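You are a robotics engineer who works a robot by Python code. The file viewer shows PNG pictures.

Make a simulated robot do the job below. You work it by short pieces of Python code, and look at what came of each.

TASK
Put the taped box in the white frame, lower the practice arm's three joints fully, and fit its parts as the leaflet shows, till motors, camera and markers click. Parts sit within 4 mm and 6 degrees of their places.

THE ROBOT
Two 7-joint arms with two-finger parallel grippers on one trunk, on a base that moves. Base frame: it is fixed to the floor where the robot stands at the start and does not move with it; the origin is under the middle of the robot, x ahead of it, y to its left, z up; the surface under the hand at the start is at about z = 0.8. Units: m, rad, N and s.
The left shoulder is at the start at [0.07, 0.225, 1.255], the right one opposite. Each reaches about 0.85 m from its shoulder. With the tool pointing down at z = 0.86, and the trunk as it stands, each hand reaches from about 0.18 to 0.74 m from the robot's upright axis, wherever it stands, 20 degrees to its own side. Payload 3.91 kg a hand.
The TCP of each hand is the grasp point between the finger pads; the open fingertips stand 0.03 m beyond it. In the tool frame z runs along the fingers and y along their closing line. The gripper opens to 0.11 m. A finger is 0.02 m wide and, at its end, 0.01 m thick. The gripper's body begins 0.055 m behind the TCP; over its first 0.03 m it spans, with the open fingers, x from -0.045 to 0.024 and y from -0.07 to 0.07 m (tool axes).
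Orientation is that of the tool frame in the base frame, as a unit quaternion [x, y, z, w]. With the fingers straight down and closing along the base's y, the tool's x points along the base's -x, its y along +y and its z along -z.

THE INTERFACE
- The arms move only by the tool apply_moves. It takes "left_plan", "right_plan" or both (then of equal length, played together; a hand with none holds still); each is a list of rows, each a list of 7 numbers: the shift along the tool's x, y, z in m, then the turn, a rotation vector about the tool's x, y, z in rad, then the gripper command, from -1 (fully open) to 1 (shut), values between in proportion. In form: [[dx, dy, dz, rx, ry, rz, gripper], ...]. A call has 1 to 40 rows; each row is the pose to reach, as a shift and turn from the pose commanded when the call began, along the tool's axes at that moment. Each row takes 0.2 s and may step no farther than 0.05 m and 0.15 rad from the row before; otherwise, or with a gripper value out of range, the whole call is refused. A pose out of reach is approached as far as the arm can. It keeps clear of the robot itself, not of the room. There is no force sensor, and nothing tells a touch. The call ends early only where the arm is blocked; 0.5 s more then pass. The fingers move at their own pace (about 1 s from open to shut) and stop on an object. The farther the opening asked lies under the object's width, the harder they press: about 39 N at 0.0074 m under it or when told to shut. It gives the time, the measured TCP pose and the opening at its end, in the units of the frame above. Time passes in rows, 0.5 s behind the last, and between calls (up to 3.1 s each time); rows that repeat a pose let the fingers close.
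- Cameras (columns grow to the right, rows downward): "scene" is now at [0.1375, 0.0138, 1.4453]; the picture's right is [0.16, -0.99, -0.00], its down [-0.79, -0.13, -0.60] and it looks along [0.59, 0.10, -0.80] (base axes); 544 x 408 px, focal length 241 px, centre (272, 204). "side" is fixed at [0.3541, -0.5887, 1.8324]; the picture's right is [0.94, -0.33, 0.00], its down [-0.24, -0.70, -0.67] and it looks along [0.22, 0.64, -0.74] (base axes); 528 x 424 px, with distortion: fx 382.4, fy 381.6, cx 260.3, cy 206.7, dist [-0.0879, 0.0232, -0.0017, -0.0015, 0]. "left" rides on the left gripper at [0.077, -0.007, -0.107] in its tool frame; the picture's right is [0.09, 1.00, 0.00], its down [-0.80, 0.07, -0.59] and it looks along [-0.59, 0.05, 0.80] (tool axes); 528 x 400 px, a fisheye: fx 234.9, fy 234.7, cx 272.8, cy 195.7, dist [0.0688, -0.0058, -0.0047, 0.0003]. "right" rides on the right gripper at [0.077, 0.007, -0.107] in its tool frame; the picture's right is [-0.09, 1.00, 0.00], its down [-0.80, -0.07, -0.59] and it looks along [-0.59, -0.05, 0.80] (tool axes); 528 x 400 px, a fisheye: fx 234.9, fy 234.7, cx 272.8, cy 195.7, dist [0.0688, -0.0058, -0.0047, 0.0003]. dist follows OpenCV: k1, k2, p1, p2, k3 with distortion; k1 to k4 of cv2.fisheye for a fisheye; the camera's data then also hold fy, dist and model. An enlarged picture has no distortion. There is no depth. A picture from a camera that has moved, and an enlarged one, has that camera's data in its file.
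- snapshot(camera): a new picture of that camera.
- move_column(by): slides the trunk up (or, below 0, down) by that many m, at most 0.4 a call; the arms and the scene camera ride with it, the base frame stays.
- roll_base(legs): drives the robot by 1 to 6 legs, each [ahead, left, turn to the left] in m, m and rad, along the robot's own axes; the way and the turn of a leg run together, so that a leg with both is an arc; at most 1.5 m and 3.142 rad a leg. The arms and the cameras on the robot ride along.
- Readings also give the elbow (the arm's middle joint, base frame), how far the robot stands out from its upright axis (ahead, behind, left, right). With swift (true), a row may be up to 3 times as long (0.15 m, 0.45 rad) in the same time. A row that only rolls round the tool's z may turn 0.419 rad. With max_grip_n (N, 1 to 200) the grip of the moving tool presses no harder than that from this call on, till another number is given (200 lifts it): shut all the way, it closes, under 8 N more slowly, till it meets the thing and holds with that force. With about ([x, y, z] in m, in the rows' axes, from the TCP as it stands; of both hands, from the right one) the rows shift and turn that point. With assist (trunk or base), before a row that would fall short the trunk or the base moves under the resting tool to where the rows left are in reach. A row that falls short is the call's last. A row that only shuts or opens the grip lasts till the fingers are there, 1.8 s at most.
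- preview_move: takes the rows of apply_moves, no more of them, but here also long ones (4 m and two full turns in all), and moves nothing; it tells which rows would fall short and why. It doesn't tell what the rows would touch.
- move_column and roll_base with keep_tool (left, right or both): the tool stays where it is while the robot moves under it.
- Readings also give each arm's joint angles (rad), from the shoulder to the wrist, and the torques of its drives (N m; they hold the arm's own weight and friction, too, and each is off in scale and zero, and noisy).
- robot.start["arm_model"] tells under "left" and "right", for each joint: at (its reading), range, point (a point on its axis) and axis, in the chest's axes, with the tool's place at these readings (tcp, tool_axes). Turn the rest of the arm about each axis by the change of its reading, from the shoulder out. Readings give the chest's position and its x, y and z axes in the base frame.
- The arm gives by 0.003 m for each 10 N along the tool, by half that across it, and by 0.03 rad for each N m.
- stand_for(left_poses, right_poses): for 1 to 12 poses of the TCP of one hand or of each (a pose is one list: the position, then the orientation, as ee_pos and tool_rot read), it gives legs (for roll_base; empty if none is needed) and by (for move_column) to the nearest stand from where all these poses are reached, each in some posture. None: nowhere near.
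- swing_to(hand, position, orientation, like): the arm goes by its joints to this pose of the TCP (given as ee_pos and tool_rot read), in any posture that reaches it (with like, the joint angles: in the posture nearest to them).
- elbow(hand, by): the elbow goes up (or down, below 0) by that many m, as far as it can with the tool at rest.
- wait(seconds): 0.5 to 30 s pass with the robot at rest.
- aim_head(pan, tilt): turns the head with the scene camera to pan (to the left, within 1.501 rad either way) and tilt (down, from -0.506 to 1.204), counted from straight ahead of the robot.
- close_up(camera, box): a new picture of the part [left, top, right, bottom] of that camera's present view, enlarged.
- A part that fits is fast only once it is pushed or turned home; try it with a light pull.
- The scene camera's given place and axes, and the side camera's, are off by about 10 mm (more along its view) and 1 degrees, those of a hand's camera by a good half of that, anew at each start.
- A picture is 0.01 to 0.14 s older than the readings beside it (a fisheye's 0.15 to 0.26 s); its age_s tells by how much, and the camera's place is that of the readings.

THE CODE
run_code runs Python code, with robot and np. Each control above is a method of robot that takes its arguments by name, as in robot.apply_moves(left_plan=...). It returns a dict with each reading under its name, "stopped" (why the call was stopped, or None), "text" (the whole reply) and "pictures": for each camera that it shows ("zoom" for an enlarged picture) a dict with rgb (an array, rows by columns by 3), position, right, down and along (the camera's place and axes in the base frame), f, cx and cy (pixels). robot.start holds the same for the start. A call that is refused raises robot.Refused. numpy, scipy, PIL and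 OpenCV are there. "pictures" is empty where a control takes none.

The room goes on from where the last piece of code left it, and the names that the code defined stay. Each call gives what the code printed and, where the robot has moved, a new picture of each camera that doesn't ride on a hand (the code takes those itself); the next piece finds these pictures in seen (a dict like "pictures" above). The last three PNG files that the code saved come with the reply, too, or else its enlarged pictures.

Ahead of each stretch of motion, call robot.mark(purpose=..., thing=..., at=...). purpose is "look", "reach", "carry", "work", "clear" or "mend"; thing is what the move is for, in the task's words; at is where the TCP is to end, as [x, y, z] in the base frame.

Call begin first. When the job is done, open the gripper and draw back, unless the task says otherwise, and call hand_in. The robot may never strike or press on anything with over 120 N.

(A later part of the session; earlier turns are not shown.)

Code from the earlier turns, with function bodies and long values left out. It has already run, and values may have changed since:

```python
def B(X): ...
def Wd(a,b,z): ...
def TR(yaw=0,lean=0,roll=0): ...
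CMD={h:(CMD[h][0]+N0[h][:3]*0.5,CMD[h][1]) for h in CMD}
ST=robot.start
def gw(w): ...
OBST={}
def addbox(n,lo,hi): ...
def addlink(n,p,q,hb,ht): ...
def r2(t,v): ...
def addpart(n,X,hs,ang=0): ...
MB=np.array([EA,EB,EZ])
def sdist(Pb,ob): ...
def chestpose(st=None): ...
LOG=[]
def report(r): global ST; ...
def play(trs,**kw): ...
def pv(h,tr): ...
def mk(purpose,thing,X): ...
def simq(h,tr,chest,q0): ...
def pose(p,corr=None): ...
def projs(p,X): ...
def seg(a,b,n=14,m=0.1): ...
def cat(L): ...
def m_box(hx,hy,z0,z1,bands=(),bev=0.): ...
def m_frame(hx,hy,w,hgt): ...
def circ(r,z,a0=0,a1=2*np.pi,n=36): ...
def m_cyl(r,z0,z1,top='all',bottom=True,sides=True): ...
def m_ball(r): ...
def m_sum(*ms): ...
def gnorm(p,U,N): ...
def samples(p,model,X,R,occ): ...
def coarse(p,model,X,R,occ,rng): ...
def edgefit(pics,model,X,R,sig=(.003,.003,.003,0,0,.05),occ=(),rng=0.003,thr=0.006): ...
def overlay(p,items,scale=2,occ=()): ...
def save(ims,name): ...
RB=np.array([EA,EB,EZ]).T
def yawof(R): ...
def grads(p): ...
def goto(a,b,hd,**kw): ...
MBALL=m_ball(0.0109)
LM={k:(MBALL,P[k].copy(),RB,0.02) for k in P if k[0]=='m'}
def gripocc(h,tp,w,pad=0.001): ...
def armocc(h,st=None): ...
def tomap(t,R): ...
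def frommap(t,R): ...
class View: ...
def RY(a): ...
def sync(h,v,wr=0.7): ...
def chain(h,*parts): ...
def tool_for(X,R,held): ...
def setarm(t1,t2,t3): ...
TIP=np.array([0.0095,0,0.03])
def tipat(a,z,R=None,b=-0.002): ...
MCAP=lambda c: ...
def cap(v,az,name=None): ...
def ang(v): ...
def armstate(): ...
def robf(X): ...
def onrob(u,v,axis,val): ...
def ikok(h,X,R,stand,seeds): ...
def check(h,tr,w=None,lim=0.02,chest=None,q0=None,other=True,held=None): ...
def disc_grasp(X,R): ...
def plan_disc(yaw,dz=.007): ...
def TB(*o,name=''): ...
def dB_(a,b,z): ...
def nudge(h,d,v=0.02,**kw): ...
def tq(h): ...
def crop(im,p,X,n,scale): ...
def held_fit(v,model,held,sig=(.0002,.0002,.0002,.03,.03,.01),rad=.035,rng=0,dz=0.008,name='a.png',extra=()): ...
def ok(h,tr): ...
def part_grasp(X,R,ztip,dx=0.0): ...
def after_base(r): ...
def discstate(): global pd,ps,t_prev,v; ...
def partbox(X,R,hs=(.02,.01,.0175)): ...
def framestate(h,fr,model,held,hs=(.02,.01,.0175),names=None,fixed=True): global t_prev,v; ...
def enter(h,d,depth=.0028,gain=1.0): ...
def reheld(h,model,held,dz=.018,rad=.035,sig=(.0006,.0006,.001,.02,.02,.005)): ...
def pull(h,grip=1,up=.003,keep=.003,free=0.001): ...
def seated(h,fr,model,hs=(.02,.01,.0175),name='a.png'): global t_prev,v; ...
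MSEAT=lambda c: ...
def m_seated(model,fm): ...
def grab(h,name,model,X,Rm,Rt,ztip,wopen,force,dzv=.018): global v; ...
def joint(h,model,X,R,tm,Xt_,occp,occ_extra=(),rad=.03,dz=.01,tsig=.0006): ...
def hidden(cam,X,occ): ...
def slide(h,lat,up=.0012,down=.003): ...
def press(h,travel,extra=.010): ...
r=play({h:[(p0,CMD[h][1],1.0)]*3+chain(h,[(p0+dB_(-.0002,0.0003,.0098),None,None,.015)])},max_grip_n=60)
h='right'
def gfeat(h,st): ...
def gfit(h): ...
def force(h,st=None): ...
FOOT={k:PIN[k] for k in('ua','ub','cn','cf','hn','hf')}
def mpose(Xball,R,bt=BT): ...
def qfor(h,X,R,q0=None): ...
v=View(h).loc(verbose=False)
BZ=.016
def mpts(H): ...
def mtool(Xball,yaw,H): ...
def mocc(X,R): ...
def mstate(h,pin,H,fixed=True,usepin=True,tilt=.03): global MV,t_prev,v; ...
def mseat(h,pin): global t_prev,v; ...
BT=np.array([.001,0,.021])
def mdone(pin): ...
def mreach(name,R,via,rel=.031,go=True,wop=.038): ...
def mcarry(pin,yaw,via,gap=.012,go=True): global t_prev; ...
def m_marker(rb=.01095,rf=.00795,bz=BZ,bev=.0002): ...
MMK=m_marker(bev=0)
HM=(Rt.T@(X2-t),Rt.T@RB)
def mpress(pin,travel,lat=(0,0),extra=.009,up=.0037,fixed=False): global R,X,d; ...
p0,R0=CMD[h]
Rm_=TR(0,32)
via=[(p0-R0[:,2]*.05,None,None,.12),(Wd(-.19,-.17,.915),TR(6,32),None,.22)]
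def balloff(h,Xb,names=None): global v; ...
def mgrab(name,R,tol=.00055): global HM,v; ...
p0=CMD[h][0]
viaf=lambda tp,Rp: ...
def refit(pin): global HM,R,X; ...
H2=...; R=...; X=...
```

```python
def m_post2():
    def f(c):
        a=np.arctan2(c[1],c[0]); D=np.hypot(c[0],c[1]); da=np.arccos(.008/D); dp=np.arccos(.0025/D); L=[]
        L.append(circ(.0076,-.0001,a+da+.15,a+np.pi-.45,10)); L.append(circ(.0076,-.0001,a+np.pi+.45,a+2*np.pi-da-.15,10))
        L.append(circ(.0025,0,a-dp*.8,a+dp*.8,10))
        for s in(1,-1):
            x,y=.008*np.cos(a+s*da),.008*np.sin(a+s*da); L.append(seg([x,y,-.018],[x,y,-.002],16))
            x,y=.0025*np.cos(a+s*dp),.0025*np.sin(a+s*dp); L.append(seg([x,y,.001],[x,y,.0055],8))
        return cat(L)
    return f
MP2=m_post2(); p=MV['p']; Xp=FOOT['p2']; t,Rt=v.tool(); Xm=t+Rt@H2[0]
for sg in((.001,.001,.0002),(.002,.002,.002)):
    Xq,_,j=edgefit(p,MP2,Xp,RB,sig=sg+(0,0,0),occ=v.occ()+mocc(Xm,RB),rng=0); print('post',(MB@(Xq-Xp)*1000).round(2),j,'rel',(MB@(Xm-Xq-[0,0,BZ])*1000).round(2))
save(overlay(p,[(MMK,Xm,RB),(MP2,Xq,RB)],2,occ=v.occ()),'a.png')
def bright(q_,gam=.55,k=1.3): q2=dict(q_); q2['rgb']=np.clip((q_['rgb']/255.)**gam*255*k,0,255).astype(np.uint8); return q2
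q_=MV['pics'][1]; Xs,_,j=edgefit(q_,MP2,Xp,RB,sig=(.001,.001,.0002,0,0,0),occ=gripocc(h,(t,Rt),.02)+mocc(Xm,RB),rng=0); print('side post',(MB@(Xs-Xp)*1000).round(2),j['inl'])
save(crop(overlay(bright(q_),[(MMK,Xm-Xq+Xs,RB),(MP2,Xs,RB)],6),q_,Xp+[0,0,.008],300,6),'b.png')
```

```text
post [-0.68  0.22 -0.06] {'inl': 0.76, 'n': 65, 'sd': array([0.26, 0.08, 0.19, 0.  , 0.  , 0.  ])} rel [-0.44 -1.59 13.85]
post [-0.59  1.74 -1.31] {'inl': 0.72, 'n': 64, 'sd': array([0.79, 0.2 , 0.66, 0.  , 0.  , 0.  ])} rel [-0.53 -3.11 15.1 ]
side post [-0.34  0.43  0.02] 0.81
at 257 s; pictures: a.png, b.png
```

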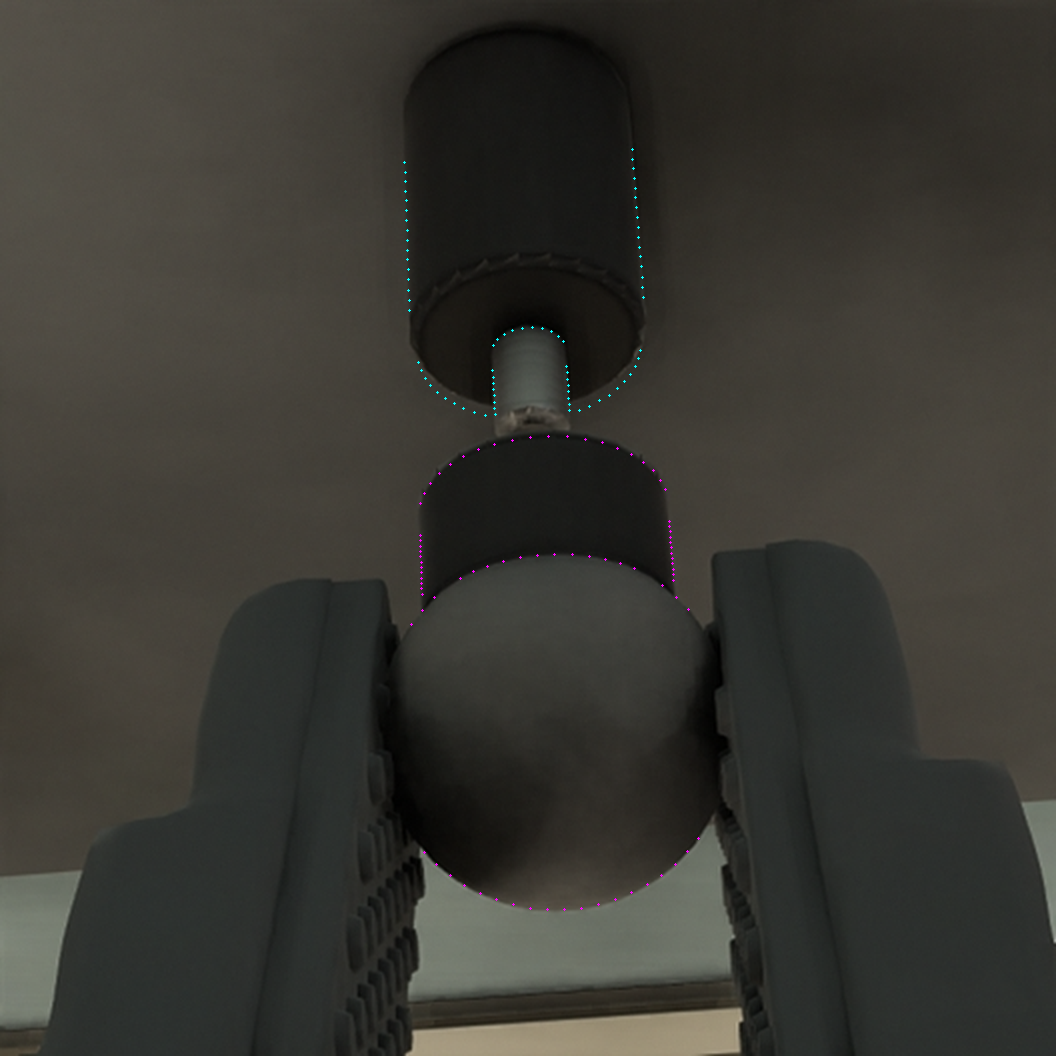

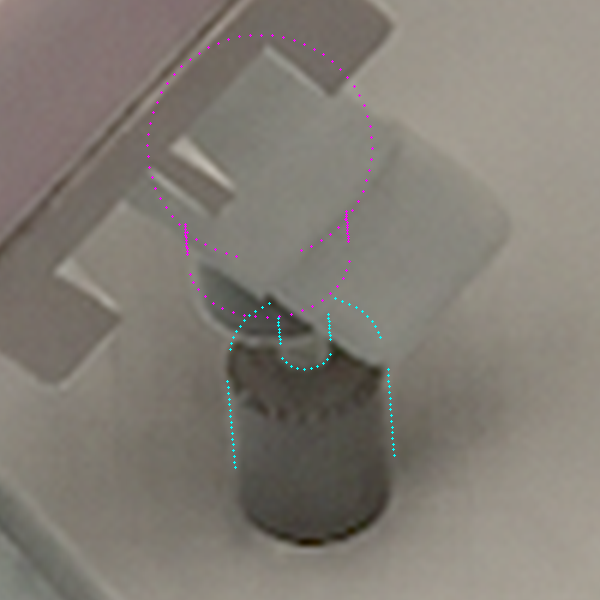

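```python
X,R,d=mstate(h,'p2',HM); H2=refit('p2'); print(MV['p'].get('age_s'),[k for k in MV['p'] if k!='rgb'])
p=MV['p']; t,Rt=v.tool(); Xm=t+Rt@H2[0]
Xq,_,j=edgefit(p,MP2,Xp,RB,sig=(.001,.001,.0002,0,0,0),occ=v.occ()+mocc(Xm,RB),rng=0); print('post',(MB@(Xq-Xp)*1000).round(2),j,'rel',(MB@(Xm-Xq-[0,0,BZ])*1000).round(2))
q_=MV['pics'][1]; Xs,_,j=edgefit(q_,MP2,Xp,RB,sig=(.001,.001,.0002,0,0,0),occ=gripocc(h,(t,Rt),.02)+mocc(Xm,RB),rng=0); print('side post',(MB@(Xs-Xp)*1000).round(2),j['inl'])
save(crop(overlay(bright(q_),[(MMK,Xm-Xq+Xs,RB),(MP2,Xs,RB)],6),q_,Xp+[0,0,.008],300,6),'b.png')
```

```text
right loc [-1.13  0.8   0.74] [ 0.5 -1.7 -2.4] {'m8': 0.11, 'hn': 0.27, 'redp': 0.29, 'k_p1': 0.43}
moved [ 0.  0. -0.] tool-cmd [-1.1 -0.7  1.5] F [-0.3 -0.1 -0. ]
slip [ 0.   -0.22 -0.01] tilt [-0.1  0.6] 0.93 pin seen-map [-0.62  0.35  0.  ] 0.74 100
HAND foot-pinbase(map) [-1.09 -1.05 14.3 ]  ball [-1.11 -0.89 14.3 ]
refit in tool [ 3.18 -0.11 20.22] ball-seat [-1.12 -1.38 13.79] [-0.1  0.2] 0.99
0.216 ['position', 'right', 'down', 'along', 'f', 'cx', 'cy', 'age_s', 'cam', 'POSE', '_g']
post [-0.68  0.23 -0.06] {'inl': 0.74, 'n': 63, 'sd': array([0.27, 0.08, 0.19, 0.  , 0.  , 0.  ])} rel [-0.44 -1.61 13.85]
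side post [-0.31  0.44  0.02] 0.86
at 257 s; pictures: a.png, b.png
```

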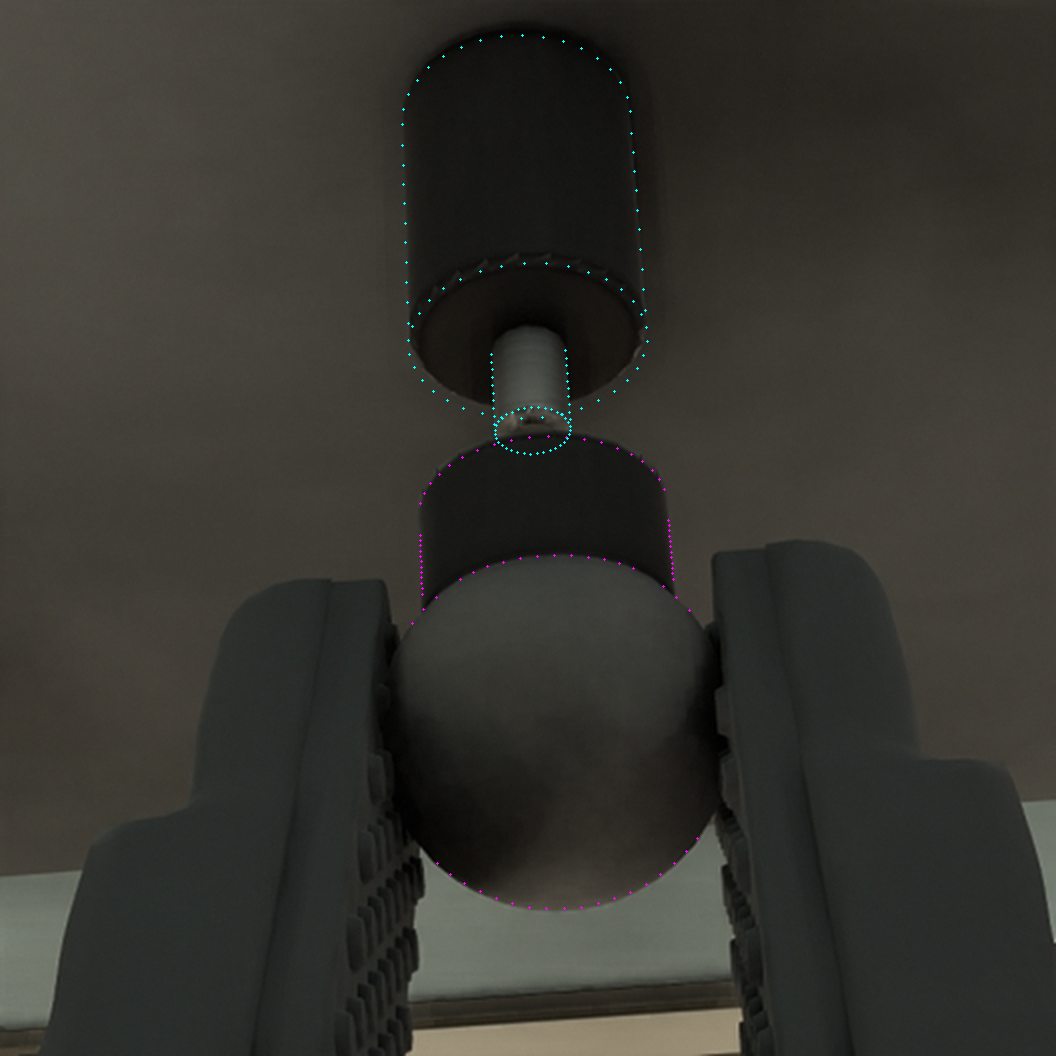

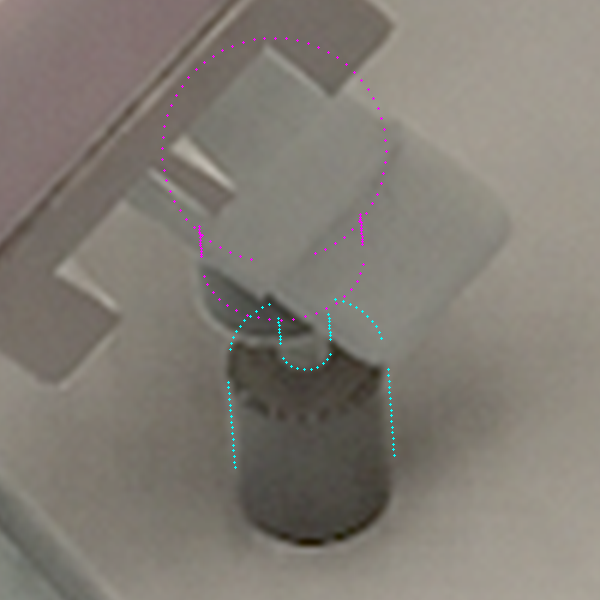

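```python
r=robot.snapshot(camera='side'); print(r['clock'],r['pictures']['side']['age_s'],B(np.array(r['right_ee_pos'])))
r=robot.wait(seconds=0.5); LOG.append(r); report(r)
X,R,d=mstate(h,'p2',HM); H2=refit('p2')
p=MV['p']; t,Rt=v.tool(); Xm=t+Rt@H2[0]
Xq,_,j=edgefit(p,MP2,Xp,RB,sig=(.001,.001,.0002,0,0,0),occ=v.occ()+mocc(Xm,RB),rng=0); print('post',(MB@(Xq-Xp)*1000).round(2),j,'rel',(MB@(Xm-Xq-[0,0,BZ])*1000).round(2))
q_=MV['pics'][1]; Xs,_,j=edgefit(q_,MP2,Xp,RB,sig=(.001,.001,.0002,0,0,0),occ=gripocc(h,(t,Rt),.02)+mocc(Xm,RB),rng=0); print('side post',(MB@(Xs-Xp)*1000).round(2),j['inl'])
save(crop(overlay(bright(q_),[(MMK,Xm-Xq+Xs,RB),(MP2,Xs,RB)],6),q_,Xp+[0,0,.008],300,6),'b.png')
```

```text
Traceback (most recent call last):
  File "code151", line 1, in <module>
    r=robot.snapshot(camera='side'); print(r['clock'],r['pictures']['side']['age_s'],B(np.array(r['right_ee_pos'])))
                                           ~^^^^^^^^^
KeyError: 'clock'
at 257 s; pictures: none, as the robot has not moved
```

```python
print(r['text'][:600])
r=robot.wait(seconds=0.5); LOG.append(r); report(r)
X,R,d=mstate(h,'p2',HM); H2=refit('p2')
p=MV['p']; t,Rt=v.tool(); Xm=t+Rt@H2[0]
Xq,_,j=edgefit(p,MP2,Xp,RB,sig=(.001,.001,.0002,0,0,0),occ=v.occ()+mocc(Xm,RB),rng=0); print('post',(MB@(Xq-Xp)*1000).round(2),j,'rel',(MB@(Xm-Xq-[0,0,BZ])*1000).round(2))
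q_=MV['pics'][1]; Xs,_,j=edgefit(q_,MP2,Xp,RB,sig=(.001,.001,.0002,0,0,0),occ=gripocc(h,(t,Rt),.02)+mocc(Xm,RB),rng=0); print('side post',(MB@(Xs-Xp)*1000).round(2),j['inl'])
save(crop(overlay(bright(q_),[(MMK,Xm-Xq+Xs,RB),(MP2,Xs,RB)],6),q_,Xp+[0,0,.008],300,6),'b.png')
```

```text
taken
t=257.5 stop=None
 left bench[-0.539  -0.1294  0.9713] err_mm[1.  0.6 1.3] rot_mrad[1. 2. 1.] w=0.0404
 right bench[-0.1196 -0.0546  0.8782] err_mm[ 0.4 -1.3  1.3] rot_mrad[ 1. -2. -0.] w=0.0193
right loc [ 0.08 -0.2  -0.81] [ 0.4 -1.3 -1. ] {'m8': 0.09, 'hn': 0.22, 'redp': 0.34, 'k_p1': 0.45}
moved [ 1.03 -1.05 -1.61] tool-cmd [-0.1 -1.7 -0.1] F [ 0.3 -0.6 -0.3]
slip [-0.03 -0.24  0.02] tilt [-0.2  0.8] 0.95 pin seen-map [-0.79 -0.31 -0.03] 0.73 87
HAND foot-pinbase(map) [-0.06 -2.2  12.71]  ball [-0.11 -1.97 12.71]
refit in tool [ 3.2  -0.08 20.15] ball-seat [-0.12 -2.49 12.22] [-0.1  0.3] 0.95
post [-0.75  0.21 -0.07] {'inl': 0.69, 'n': 64, 'sd': array([0.27, 0.08, 0.19, 0.  , 0.  , 0.  ])} rel [ 0.64 -2.7  12.29]
side post [-0.29  0.52  0.02] 0.9
at 257 s; pictures: scene, side, a.png, b.png
```

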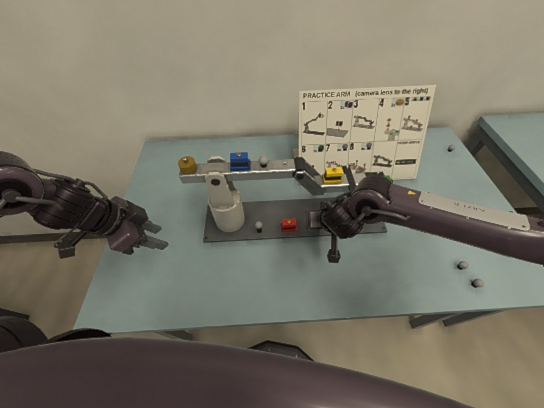

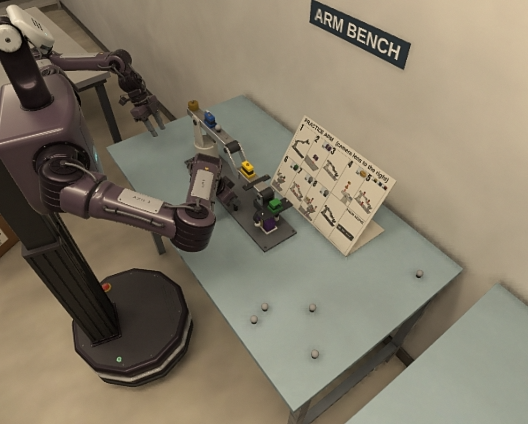

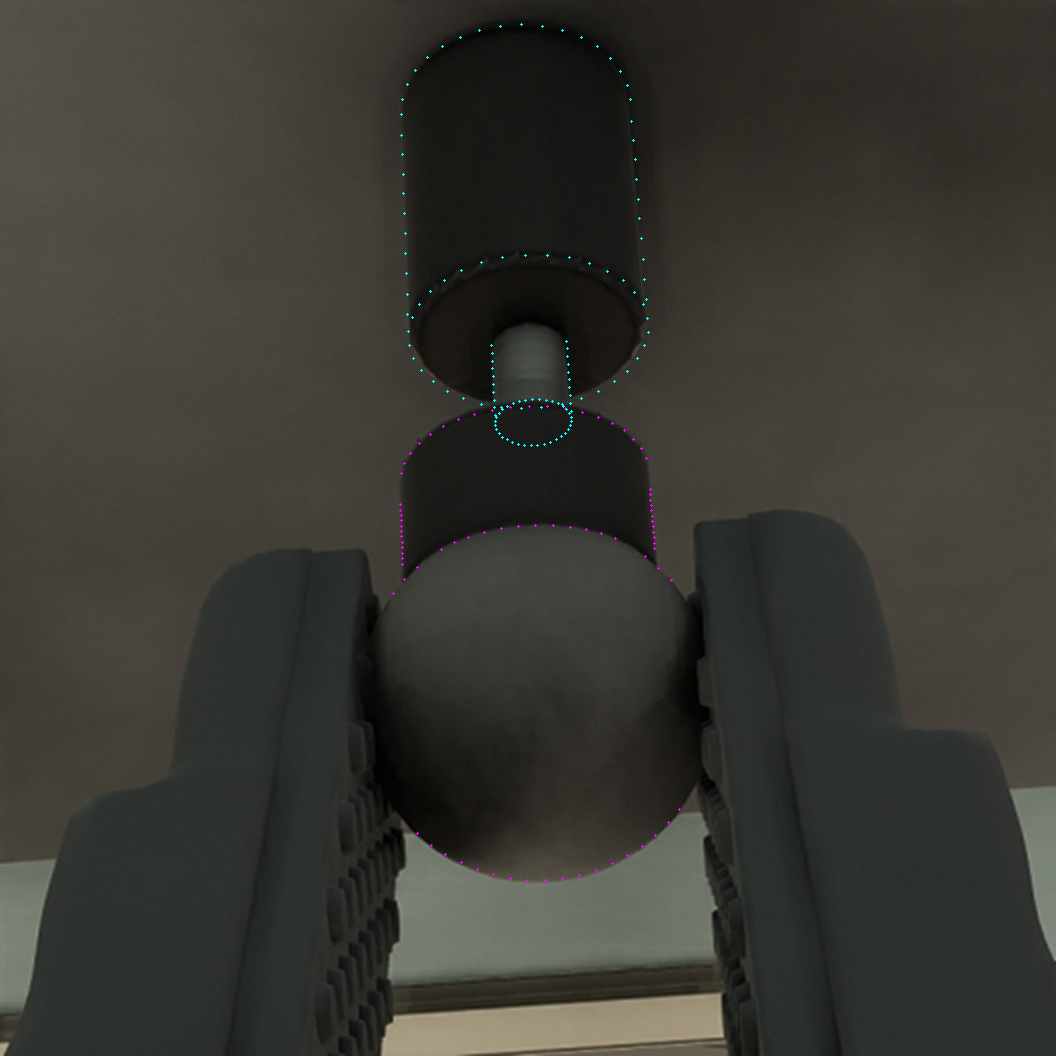

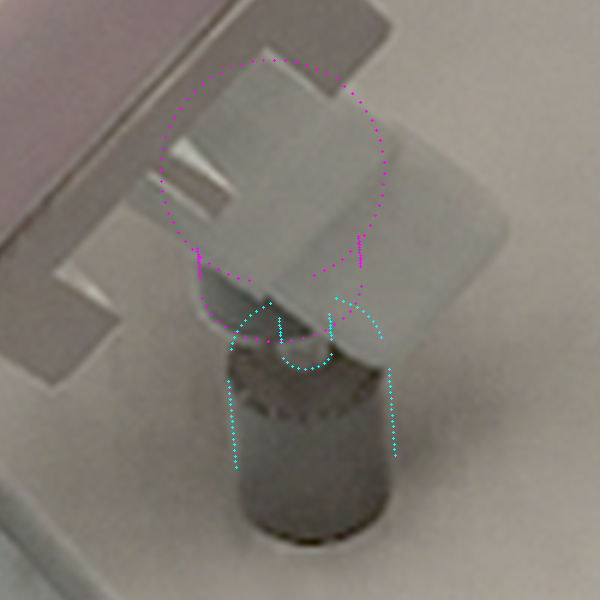

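```python
def settle():
    r=robot.wait(seconds=0.5); LOG.append(r); global ST; ST=r
HM=(H2[0],HM[1]); p0=CMD[h][0]; lat=dB_(-.00064,.0027,0)
play({h:chain(h,[(p0+lat-[0,0,.0025],None,None,.012),(p0+lat-[0,0,.0043],None,None,.01)])}); settle()
def postrel(pin):
    p=MV['p']; Xm=MV['X']; Xp=FOOT[pin]
    Xq,_,j=edgefit(p,MP2,Xp+dB_(-.0007,.0002,0),RB,sig=(.0005,.0005,.0002,0,0,0),occ=v.occ()+mocc(Xm,RB),rng=0); print('post',(MB@(Xq-Xp)*1000).round(2),j['inl'],'rel',(MB@(Xm-Xq-[0,0,BZ])*1000).round(2))
X,R,d=mstate(h,'p2',HM,fixed=False); postrel('p2')
```

```text
t=258.8 stop=None
 left bench[-0.5388 -0.1293  0.9714] err_mm[1.2 0.7 1.4] rot_mrad[1. 2. 1.] w=0.0404
 right bench[-0.1204 -0.0528  0.8724] err_mm[ 0.2 -2.2 -0.2] rot_mrad[ 1. -2. -0.] w=0.0193
right loc [-0.19  0.22 -0.44] [ 1.  -0.3 -1.1] {'m8': 0.09, 'hn': 0.25, 'redp': 0.31, 'k_p1': 0.49}
moved [-0.64  2.5  -4.57] tool-cmd [-0.1 -2.  -0.4] F [ 0.1 -1.   1.3]
slip [-0.   -0.03  0.03] tilt [-0.2  0.4] 0.98 pin seen-map [-0.61  0.39  0.01] 0.69 59
HAND foot-pinbase(map) [-0.7  -0.16  8.48]  ball [-0.76 -0.04  8.48]
post [-0.68  0.18 -0.09] 0.7 rel [-0.08 -0.22  7.76]
at 259 s; pictures: scene, side, a.png
```

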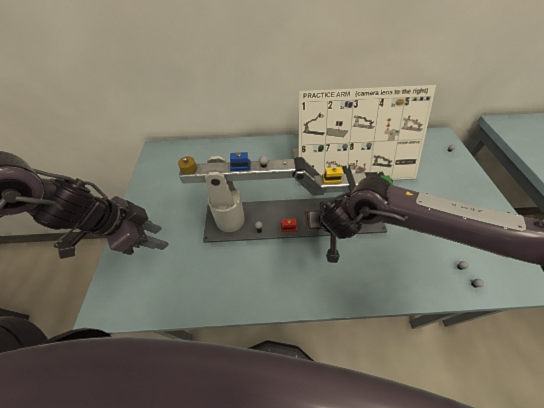

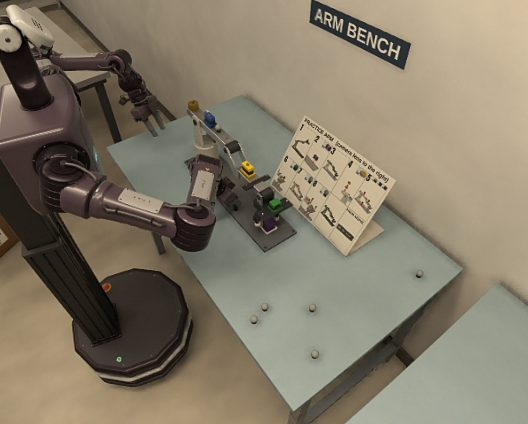

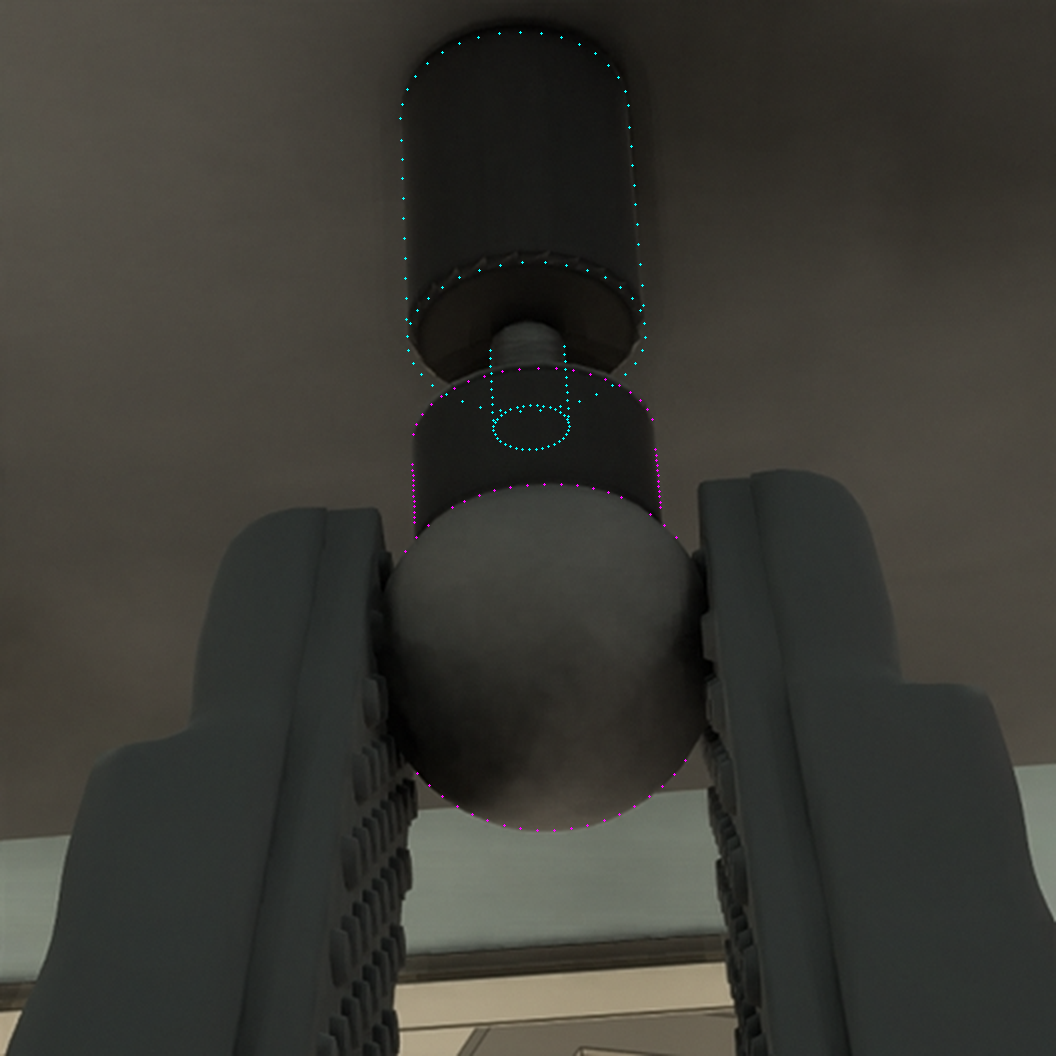

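```python
def mpress(pin,travel,lat=(0,0),extra=.009,up=.0037,fixed=False,zoff=0):
    global X,R,d
    mk('work','marker',CMD[h][0]-[0,0,travel]); p0,R0=CMD[h]; u=np.r_[R0[:2,2],0]*R0[2,2]*-1*extra*0.45*.4; l=dB_(lat[0],lat[1],0)
    play({h:chain(h,[(p0+l-[0,0,travel],None,None,.015),(p0+l-[0,0,travel+extra]+u,None,None,.014)])})
    X,R,d=mstate(h,pin,HM,fixed=fixed,usepin=False); dz=(X-FOOT[pin])[2]-BZ
    if abs(dz)>.001 or force(h)[2]>-14: print('NOT HOME?',dz); return
    pull(h,grip=1,up=up,keep=.002,free=.001); settle(); mseat(h,pin)
nudge(h,(.0001,.0002,-.0036),.01)
F=force(h); print(F)
if F[2]>-3: mpress('p2',.0042)
else: settle(); X,R,d=mstate(h,'p2',HM,fixed=False)
```

```text
t=260.4 stop=None
 left bench[-0.5387 -0.1293  0.9713] err_mm[1.3 0.7 1.3] rot_mrad[1. 2. 1.] w=0.0404
 right bench[-0.1202 -0.0508  0.8698] err_mm[ 0.3 -0.4  0.8] rot_mrad[ 1. -4.  1.] w=0.0193
[-1.2 -0.1  0.2]
t=262.1 stop=None
 left bench[-0.5391 -0.1307  0.9713] err_mm[ 0.9 -0.7  1.3] rot_mrad[ 3.  4. -3.] w=0.0404
 right bench[-0.1203 -0.0512  0.8655] err_mm[ 0.2 -1.5  9.7] rot_mrad[ 9. -3. -2.] w=0.0193
right loc [ 0.15 -0.3  -0.31] [-1.9  0.3 -0.8] {'m8': 0.08, 'hn': 0.18, 'redp': 0.34, 'k_p1': 0.48}
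moved [ 0.01  0.59 -8.26] tool-cmd [-0.2 -2.3  8.2] F [ -5.    7.7 -22.2]
slip [ 0.06 -0.    0.03] tilt [0.  0.8] 0.9 pin seen-map [0. 0. 0.] 0 0
HAND foot-pinbase(map) [-0.66  0.5   0.28]  ball [-0.66  0.71  0.28]
t=263.1 stop=None
 left bench[-0.5385 -0.1292  0.9694] err_mm[ 1.5  0.8 -0.6] rot_mrad[-1.  4. -1.] w=0.0404
 right bench[-0.1203 -0.0511  0.8655] err_mm[ 0.3 -0.   4.5] rot_mrad[ 9. -3. -1.] w=0.0193
t=265.4 stop=None
 left bench[-0.5384 -0.129   0.9695] err_mm[ 1.6  1.  -0.5] rot_mrad[-1.  4. -1.] w=0.0404
 right bench[-0.121  -0.0521  0.8649] err_mm[-0.4 -1.  -1.8] rot_mrad[-4. -5. -4.] w=0.0211
hand moved [-0.01 -0.21  0.78] tool-cmd [-0.1 -1.1 -1.9] F [-2.1  1.1  2.2] w 0.021
marker moved [ 0.03 -0.02  0.03] ball-seat [-0.64  0.69  0.3 ] 0.92 in tool [ 3.21 -0.09 20.9 ]
at 266 s; pictures: scene, side, a.png
```

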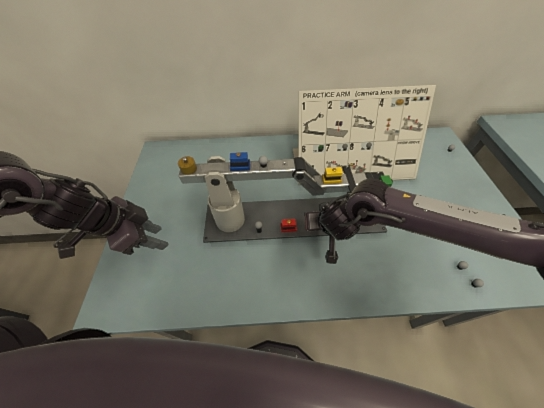

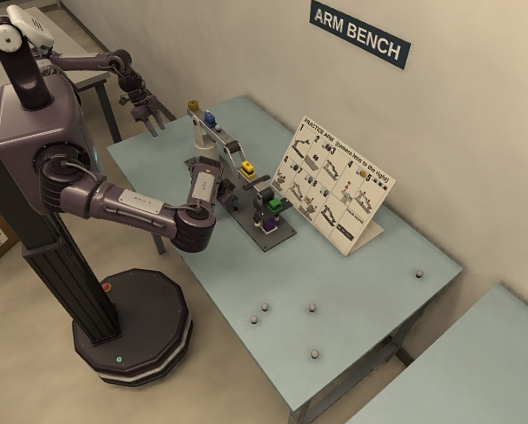

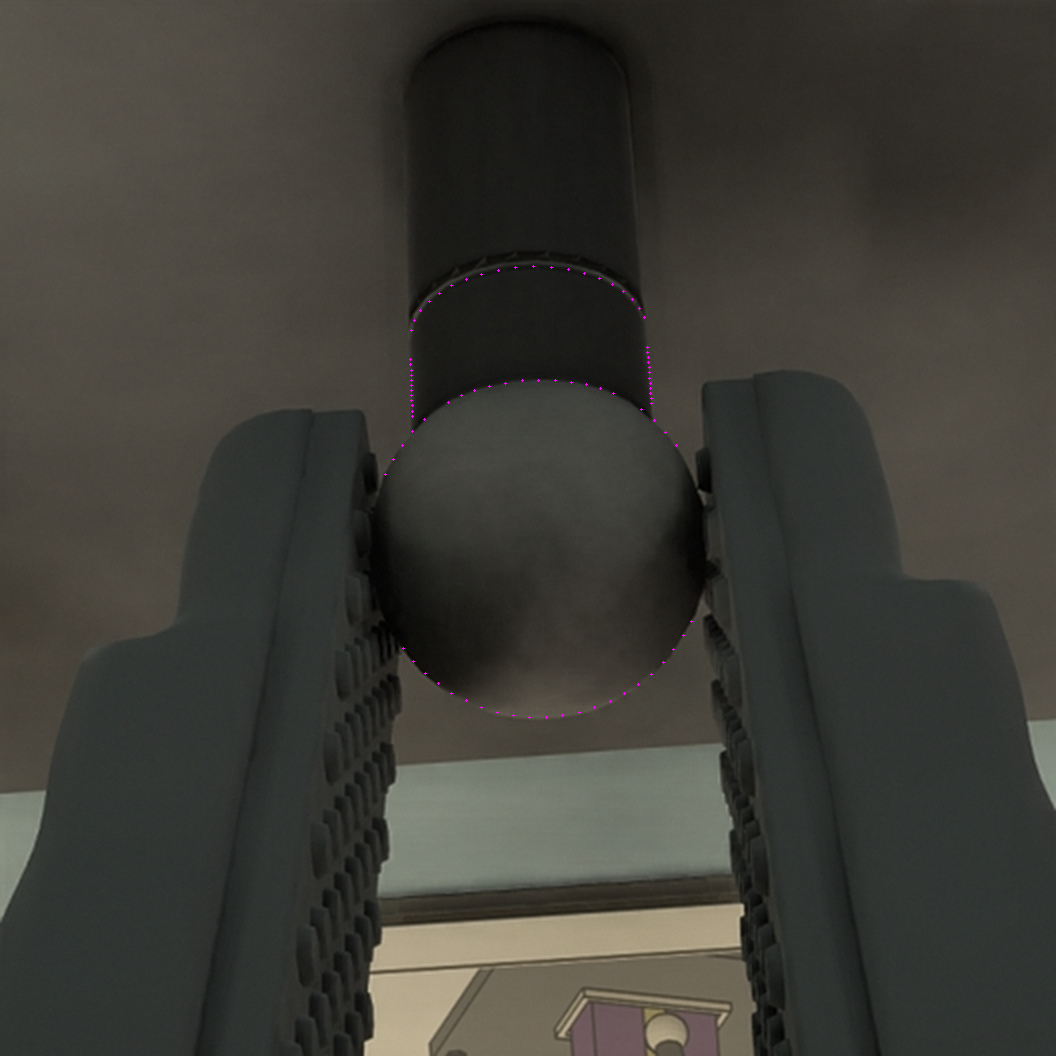

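```python
import re
mdone('p2')
def mreach(name,R,via,rel=.031,go=True,wop=.038):
    p0=CMD[h][0]; g=mpose(LM[name][1],R,BT)
    wps=via+[(g+[0,0,.055],R,gw(wop),.2),(g+[0,0,.022],None,None,.11)]
    trm=chain(h,gw(rel),wps); check(h,trm,w=rel); t_=ok(h,trm); print(t_)
    if not(go and t_.startswith('every')): return False
    mk('clear','marker',via[0][0]); play({h:trm[:1]},max_grip_n=20)
    mk('reach','marker',g); r=play({h:trm[1:]}); settle(); return not r['stopped']
def mgrab(name,R,tol=.0009):
    global v,HM
    others=[n for n in LM if n!=name]; Xb=LM[name][1]
    X,p=balloff(h,Xb,others); assert np.linalg.norm(X-Xb)<.005; sync(h,v,.2); g=mpose(X,R,BT)+[0,0,.0003]
    play({h:chain(h,[(g+[0,0,.008],R,gw(.031),.05),(g,None,None,.03)],1.0)},max_grip_n=60); LM.pop(name); OBST.pop(name)
    v=View(h).loc(verbose=False); t,Rt=v.tool(); p=v.at(X-[0,0,.004],.03)
    X1,_,i0=edgefit(p,MMK,X,RB,sig=(.002,.002,.001,0,0,0),occ=v.occ(),rng=.002)
    X2,R2,i=edgefit(p,MMK,X1,RB,sig=(.001,.001,.001,.05,.05,0),occ=v.occ(),rng=0)
    print('moved',(MB@(X1-X)*1000).round(2),'tilt',np.degrees(RB.T@R2[:,2])[:2].round(1),i0['inl'],i['inl'],'in tool',(Rt.T@(X1-t)*1000).round(2),(Rt.T@(X2-t)*1000).round(2))
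    save(overlay(p,[(MMK,X1,RB)],1,occ=v.occ()),'a.png'); sync(h,v,.2); HM=(Rt.T@(X1-t),Rt.T@RB); return R2
p0,R0=CMD[h]; Rm_=TR(25,25)
via=[(p0-R0[:,2]*.05,None,None,.12),(Wd(-.07,-.14,.915),TR(4,31),None,.2),(Wd(.17,-.195,.915),TR(20,26),None,.23)]
mreach('m4',Rm_,via,go=False)
R_=TR(35,25); X_=mpose(FOOT['ub']+[0,0,BZ],R_); q,e=qfor(h,X_,R_); check(h,[(X_+[0,0,.012],R_,gw(.031)),(X_,R_,gw(.031))],q0=q);
```

```text
right 17 rows; ik err 0.0001 q [ 1.23  1.47 -1.73  1.55 -0.7   0.21  1.03] {'body-kink': (0.0194, 0), 'fing-post-0.12': (0.0068, 0), 'fing-k_p2': (0.0047, 0), 'fing-m4': (0.0057, 16)}
every row is in reach
right 2 rows; ik err 0.0002 q [ 1.61  0.31 -1.41  1.54 -1.34 -0.13  1.95] {'fing-upper': (0.0026, 1), 'fing-kink': (0.0106, 1), 'fing-pin-0.225': (0.0109, 1), 'fing-k_ua': (0.0103, 0), 'fing-pin-0.275': (0.0182, 1)}
at 266 s; pictures: scene, side
```

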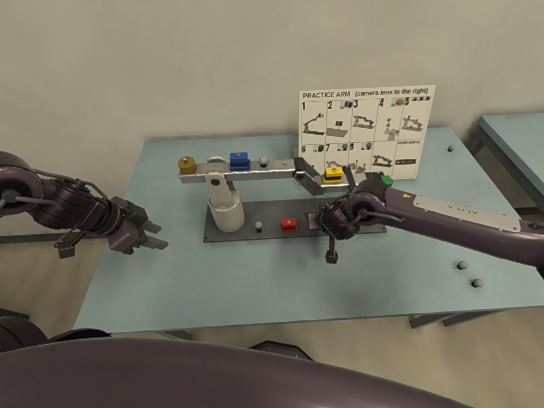

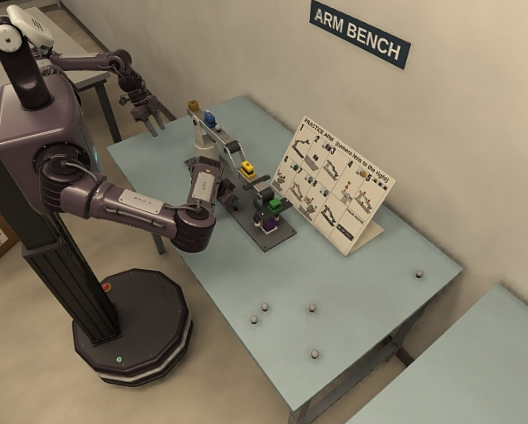

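```python
if mreach('m4',Rm_,via): R2=mgrab('m4',Rm_)
p0=CMD[h][0]
viaf=lambda tp,Rp:[(p0+[0,0,.045],None,None,.15),(Wd(.06,-.15,1.03),None,None,.23),(tp+dB_(.085,-.06,.03),Rp,None,.23),(tp+dB_(.01,-.008,.022),None,None,.16)]
mcarry('ub',35,viaf,gap=.013,go=False)
```

```text
right 17 rows; ik err 0.0001 q [ 1.23  1.47 -1.73  1.55 -0.7   0.21  1.03] {'body-kink': (0.0194, 0), 'fing-post-0.12': (0.0068, 0), 'fing-k_p2': (0.0047, 0), 'fing-m4': (0.0057, 16)}
every row is in reach
t=267.4 stop=None
 left bench[-0.5386 -0.1291  0.9693] err_mm[ 1.4  0.9 -0.7] rot_mrad[-1.  4. -1.] w=0.0404
 right bench[-0.1195 -0.0527  0.8654] err_mm[ 1.1 -1.7 -1.3] rot_mrad[-4. -5. -4.] w=0.0309
t=271.7 stop=None
 left bench[-0.5376 -0.1291  0.9708] err_mm[2.4 0.9 0.8] rot_mrad[ 2.  4. -0.] w=0.0404
 right bench[ 0.2582 -0.1968  0.8566] err_mm[-0.5 -0.  -0.6] rot_mrad[ 4. -0. -1.] w=0.0380
ball in tool [ 9.54 -0.9  40.89] vs map [-0.01  0.1  -0.13] 0.91 tip z 0.8255
sync right [-0.57 -1.01 -0.52] [ 3.1 -0.3 -1.7]
t=274.1 stop=None
 left bench[-0.5376 -0.1292  0.9708] err_mm[2.4 0.8 0.8] rot_mrad[ 1.  5. -0.] w=0.0404
 right bench[ 0.2603 -0.1972  0.8343] err_mm[ 1.6 -0.5 -1.1] rot_mrad[ 4. -0. -1.] w=0.0190
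moved [-0.14 -0.14  0.06] tilt [0.3 1.4] 0.84 0.94 in tool [-0.38  0.3  21.3 ] [-0.5  0.2 21.5]
sync right [ 0.71 -1.29 -0.57] [ 1.3  0.9 -1.5]
right 21 rows; ik err 0.0002 q [ 1.64  0.32 -1.42  1.55 -1.34 -0.1   1.96] {'fing-table': (0.0093, 0), 'held-table': (0.0055, 0), 'held-pin-0.225': (0.0067, 20), 'fing-upper': (0.0152, 20), 'fing-pin-0.225': (0.0117, 20), 'fing-k_ua': (0.0159, 20), 'held-upper': (0.0115, 20)}
every row is in reach
at 274 s; pictures: scene, side, a.png
```

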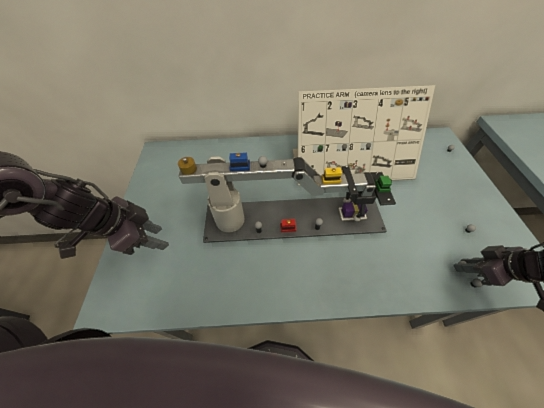

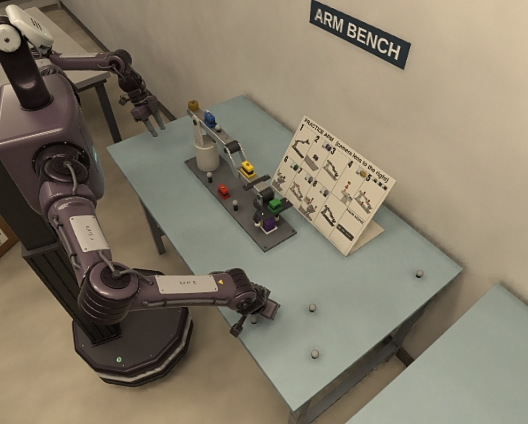

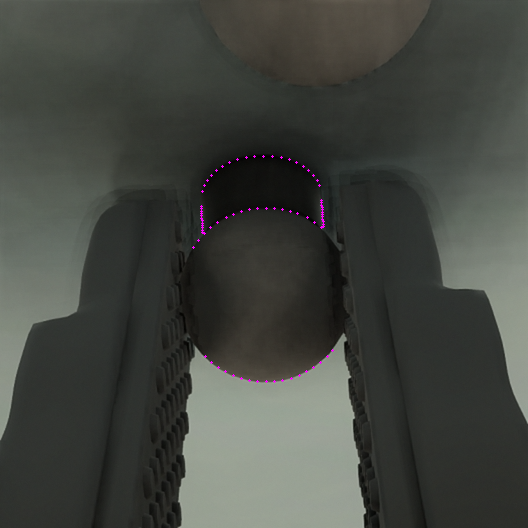

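```python
HM=(np.array([HM[0][0],-.0001,HM[0][2]]),HM[1])
if mcarry('ub',35,viaf,gap=.013): settle(); X,R,d=mstate(h,'ub',HM); H2=refit('ub')
```

```text
right 21 rows; ik err 0.0002 q [ 1.64  0.32 -1.42  1.55 -1.34 -0.1   1.96] {'fing-table': (0.0093, 0), 'held-table': (0.0055, 0), 'held-pin-0.225': (0.0067, 20), 'fing-upper': (0.0152, 20), 'fing-pin-0.225': (0.0119, 20), 'fing-k_ua': (0.0155, 19), 'held-upper': (0.0115, 20)}
every row is in reach
t=279.4 stop=None
 left bench[-0.5391 -0.1286  0.9716] err_mm[0.9 1.4 1.6] rot_mrad[-1.  4. -1.] w=0.0404
 right bench[-0.2212 -0.0053  1.0928] err_mm[-1.5  1.4  0.7] rot_mrad[-3.  0. -3.] w=0.0190
right loc [ 1.56  0.59 -0.28] [-1.9 -0.7  2.1] {'D1p': 0.05, 'cf': 0.19, 'bluep': 0.04, 'yelp': 0.21, 'k_ua': 0.19, 'k_p1': 0.03}
moved [0.02 1.53 0.22] tool-cmd [0.  1.5 0.2] F [-0.4 -0.  -0.8]
slip [-0.15 -0.03 -0.  ] tilt [-0.4  1.3] 1.0 pin seen-map [-0.46  0.43  0.03] 0.77 52
HAND foot-pinbase(map) [-0.03  1.04 13.18]  ball [-0.13  1.4  13.18]
refit in tool [-0.44  0.08 21.34] ball-seat [-0.17  1.38 13.16] [-0.2  0.7] 0.97
at 280 s; pictures: scene, side, a.png, b.png
```

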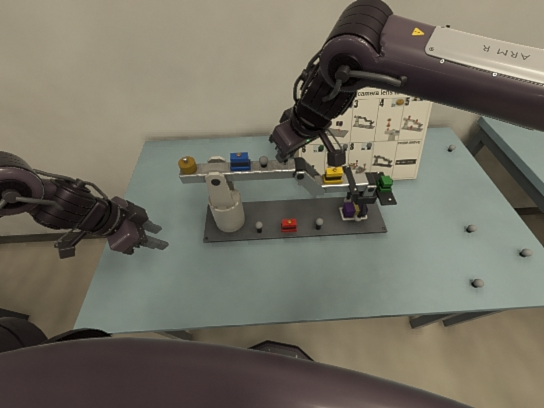

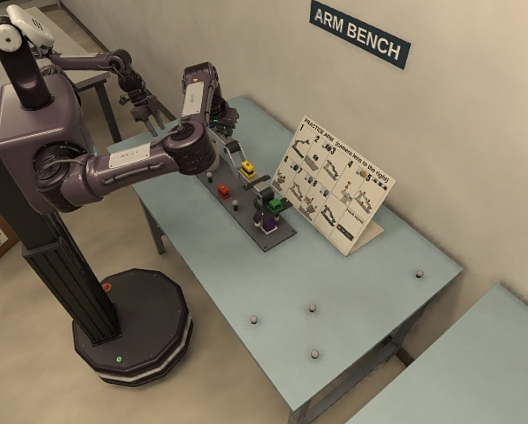

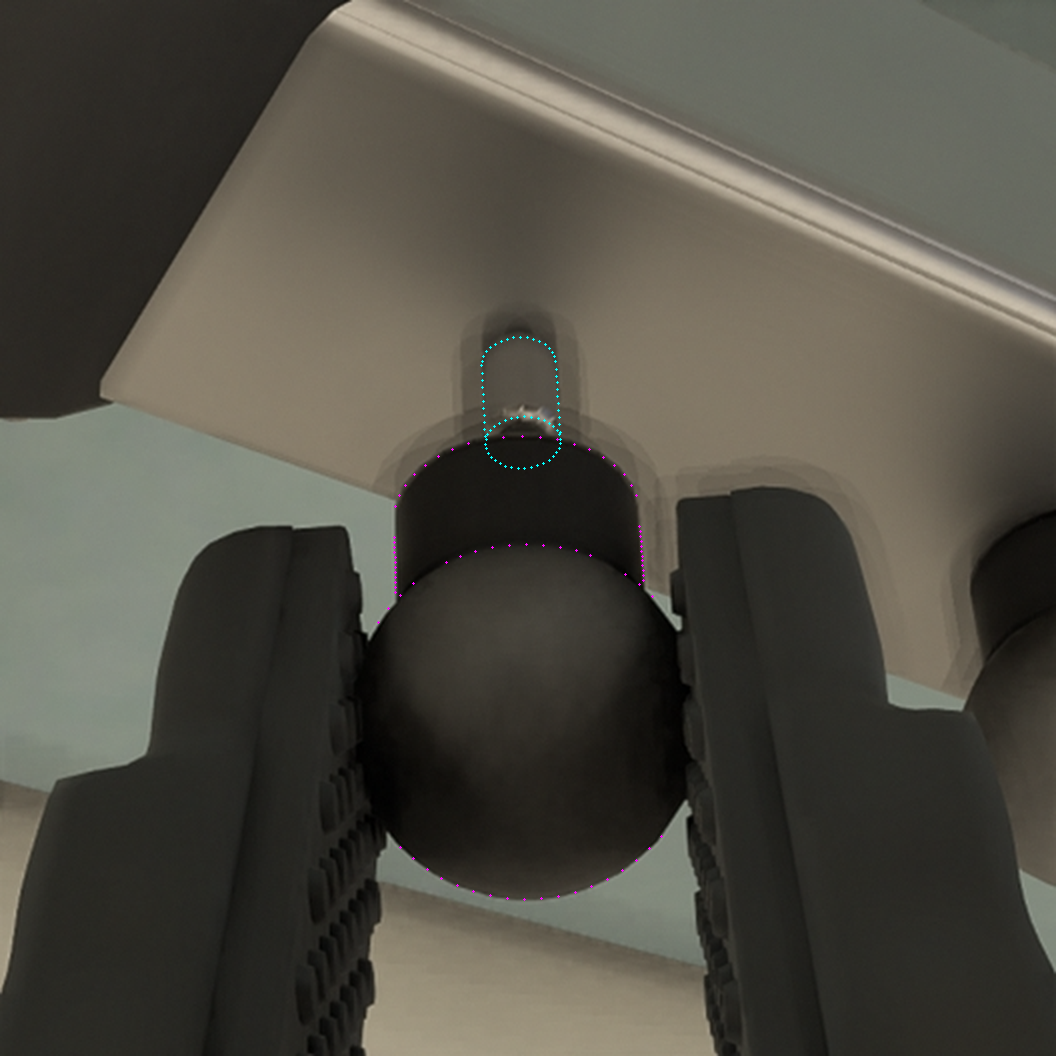

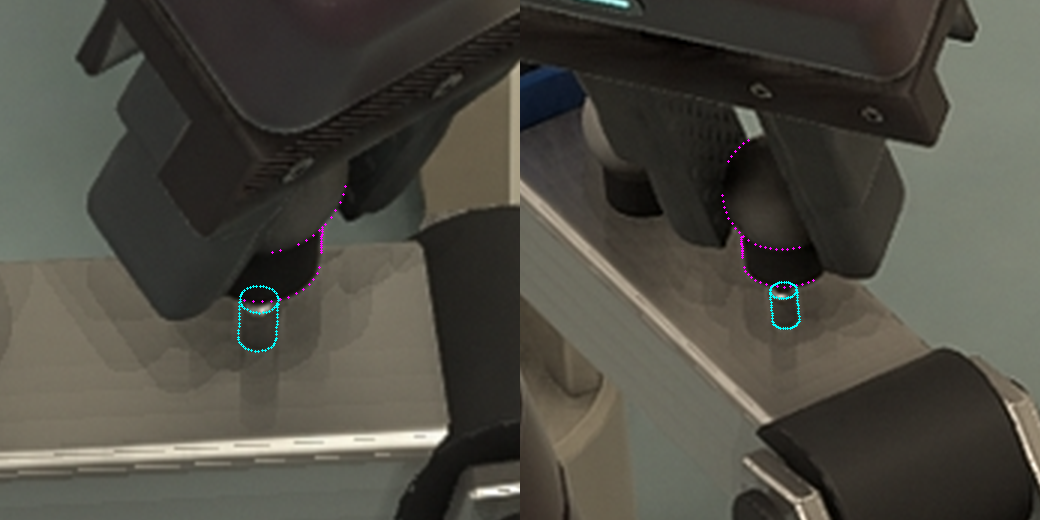

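```python
def mfit(pin,rel,on=.003,**kw):
    global X,R,d
    p0=CMD[h][0]; lat=dB_(-rel[0],-rel[1],0); z=rel[2]
    play({h:chain(h,[(p0+lat-[0,0,max(z-.009,.001)],None,None,.012),(p0+lat-[0,0,z-.007+on],None,None,.012)])})
    F=force(h); print('F',F)
    if F[2]>-3: mpress(pin,.007-on,**kw)
    else: settle(); X,R,d=mstate(h,pin,HM,usepin=False)
HM=(H2[0],HM[1]); mfit('ub',(.0001,.001,.01316))
```

```text
t=281.5 stop=None
 left bench[-0.5391 -0.1288  0.9717] err_mm[0.9 1.2 1.7] rot_mrad[-1.  4. -1.] w=0.0404
 right bench[-0.2203 -0.0067  1.0833] err_mm[-0.5  1.1  0.3] rot_mrad[-3.  0. -3.] w=0.0190
F [-0.3  1.3 -1.4]
t=283.2 stop=None
 left bench[-0.5377 -0.1304  0.9714] err_mm[ 2.3 -0.4  1.4] rot_mrad[ 1.  3. -3.] w=0.0404
 right bench[-0.2199 -0.0065  1.0799] err_mm[0.2 0.7 9.9] rot_mrad[ 4.  5. -2.] w=0.0190
right loc [1.71 0.31 0.22] [-3.3 -2.2  0.7] {'cf': 0.08, 'bluep': 0.1, 'yelp': 0.06, 'k_ua': 0.09, 'k_p1': 0.1}
moved [  0.28  -1.77 -13.03] tool-cmd [0.8 0.3 9.3] F [ -2.2   5.3 -19.4]
slip [ 0.02 -0.01  0.01] tilt [-0.2  0.6] 1.0 pin seen-map [0. 0. 0.] 0 0
HAND foot-pinbase(map) [ 0.13 -0.44  0.21]  ball [ 0.08 -0.26  0.21]
t=284.1 stop=None
 left bench[-0.5389 -0.1296  0.9706] err_mm[1.1 0.4 0.6] rot_mrad[ 1.  3. -1.] w=0.0404
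 right bench[-0.22   -0.0064  1.0799] err_mm[-0.3  0.7  3.6] rot_mrad[ 3.  3. -2.] w=0.0190
t=286.6 stop=None
 left bench[-0.5388 -0.1291  0.9706] err_mm[1.2 0.9 0.6] rot_mrad[-1.  4. -1.] w=0.0404
 right bench[-0.2203 -0.0055  1.0817] err_mm[-0.6  1.6 -0.3] rot_mrad[-4. -5.  3.] w=0.0207
hand moved [-0.3   0.77  1.71] tool-cmd [ 0.   0.9 -1. ] F [0.8 1.9 4.1] w 0.0206
marker moved [-0.04 -0.06 -0.01] ball-seat [ 0.04 -0.32  0.2 ] 1.0 in tool [ 0.83  0.31 22.53]
at 287 s; pictures: scene, side, a.png
```

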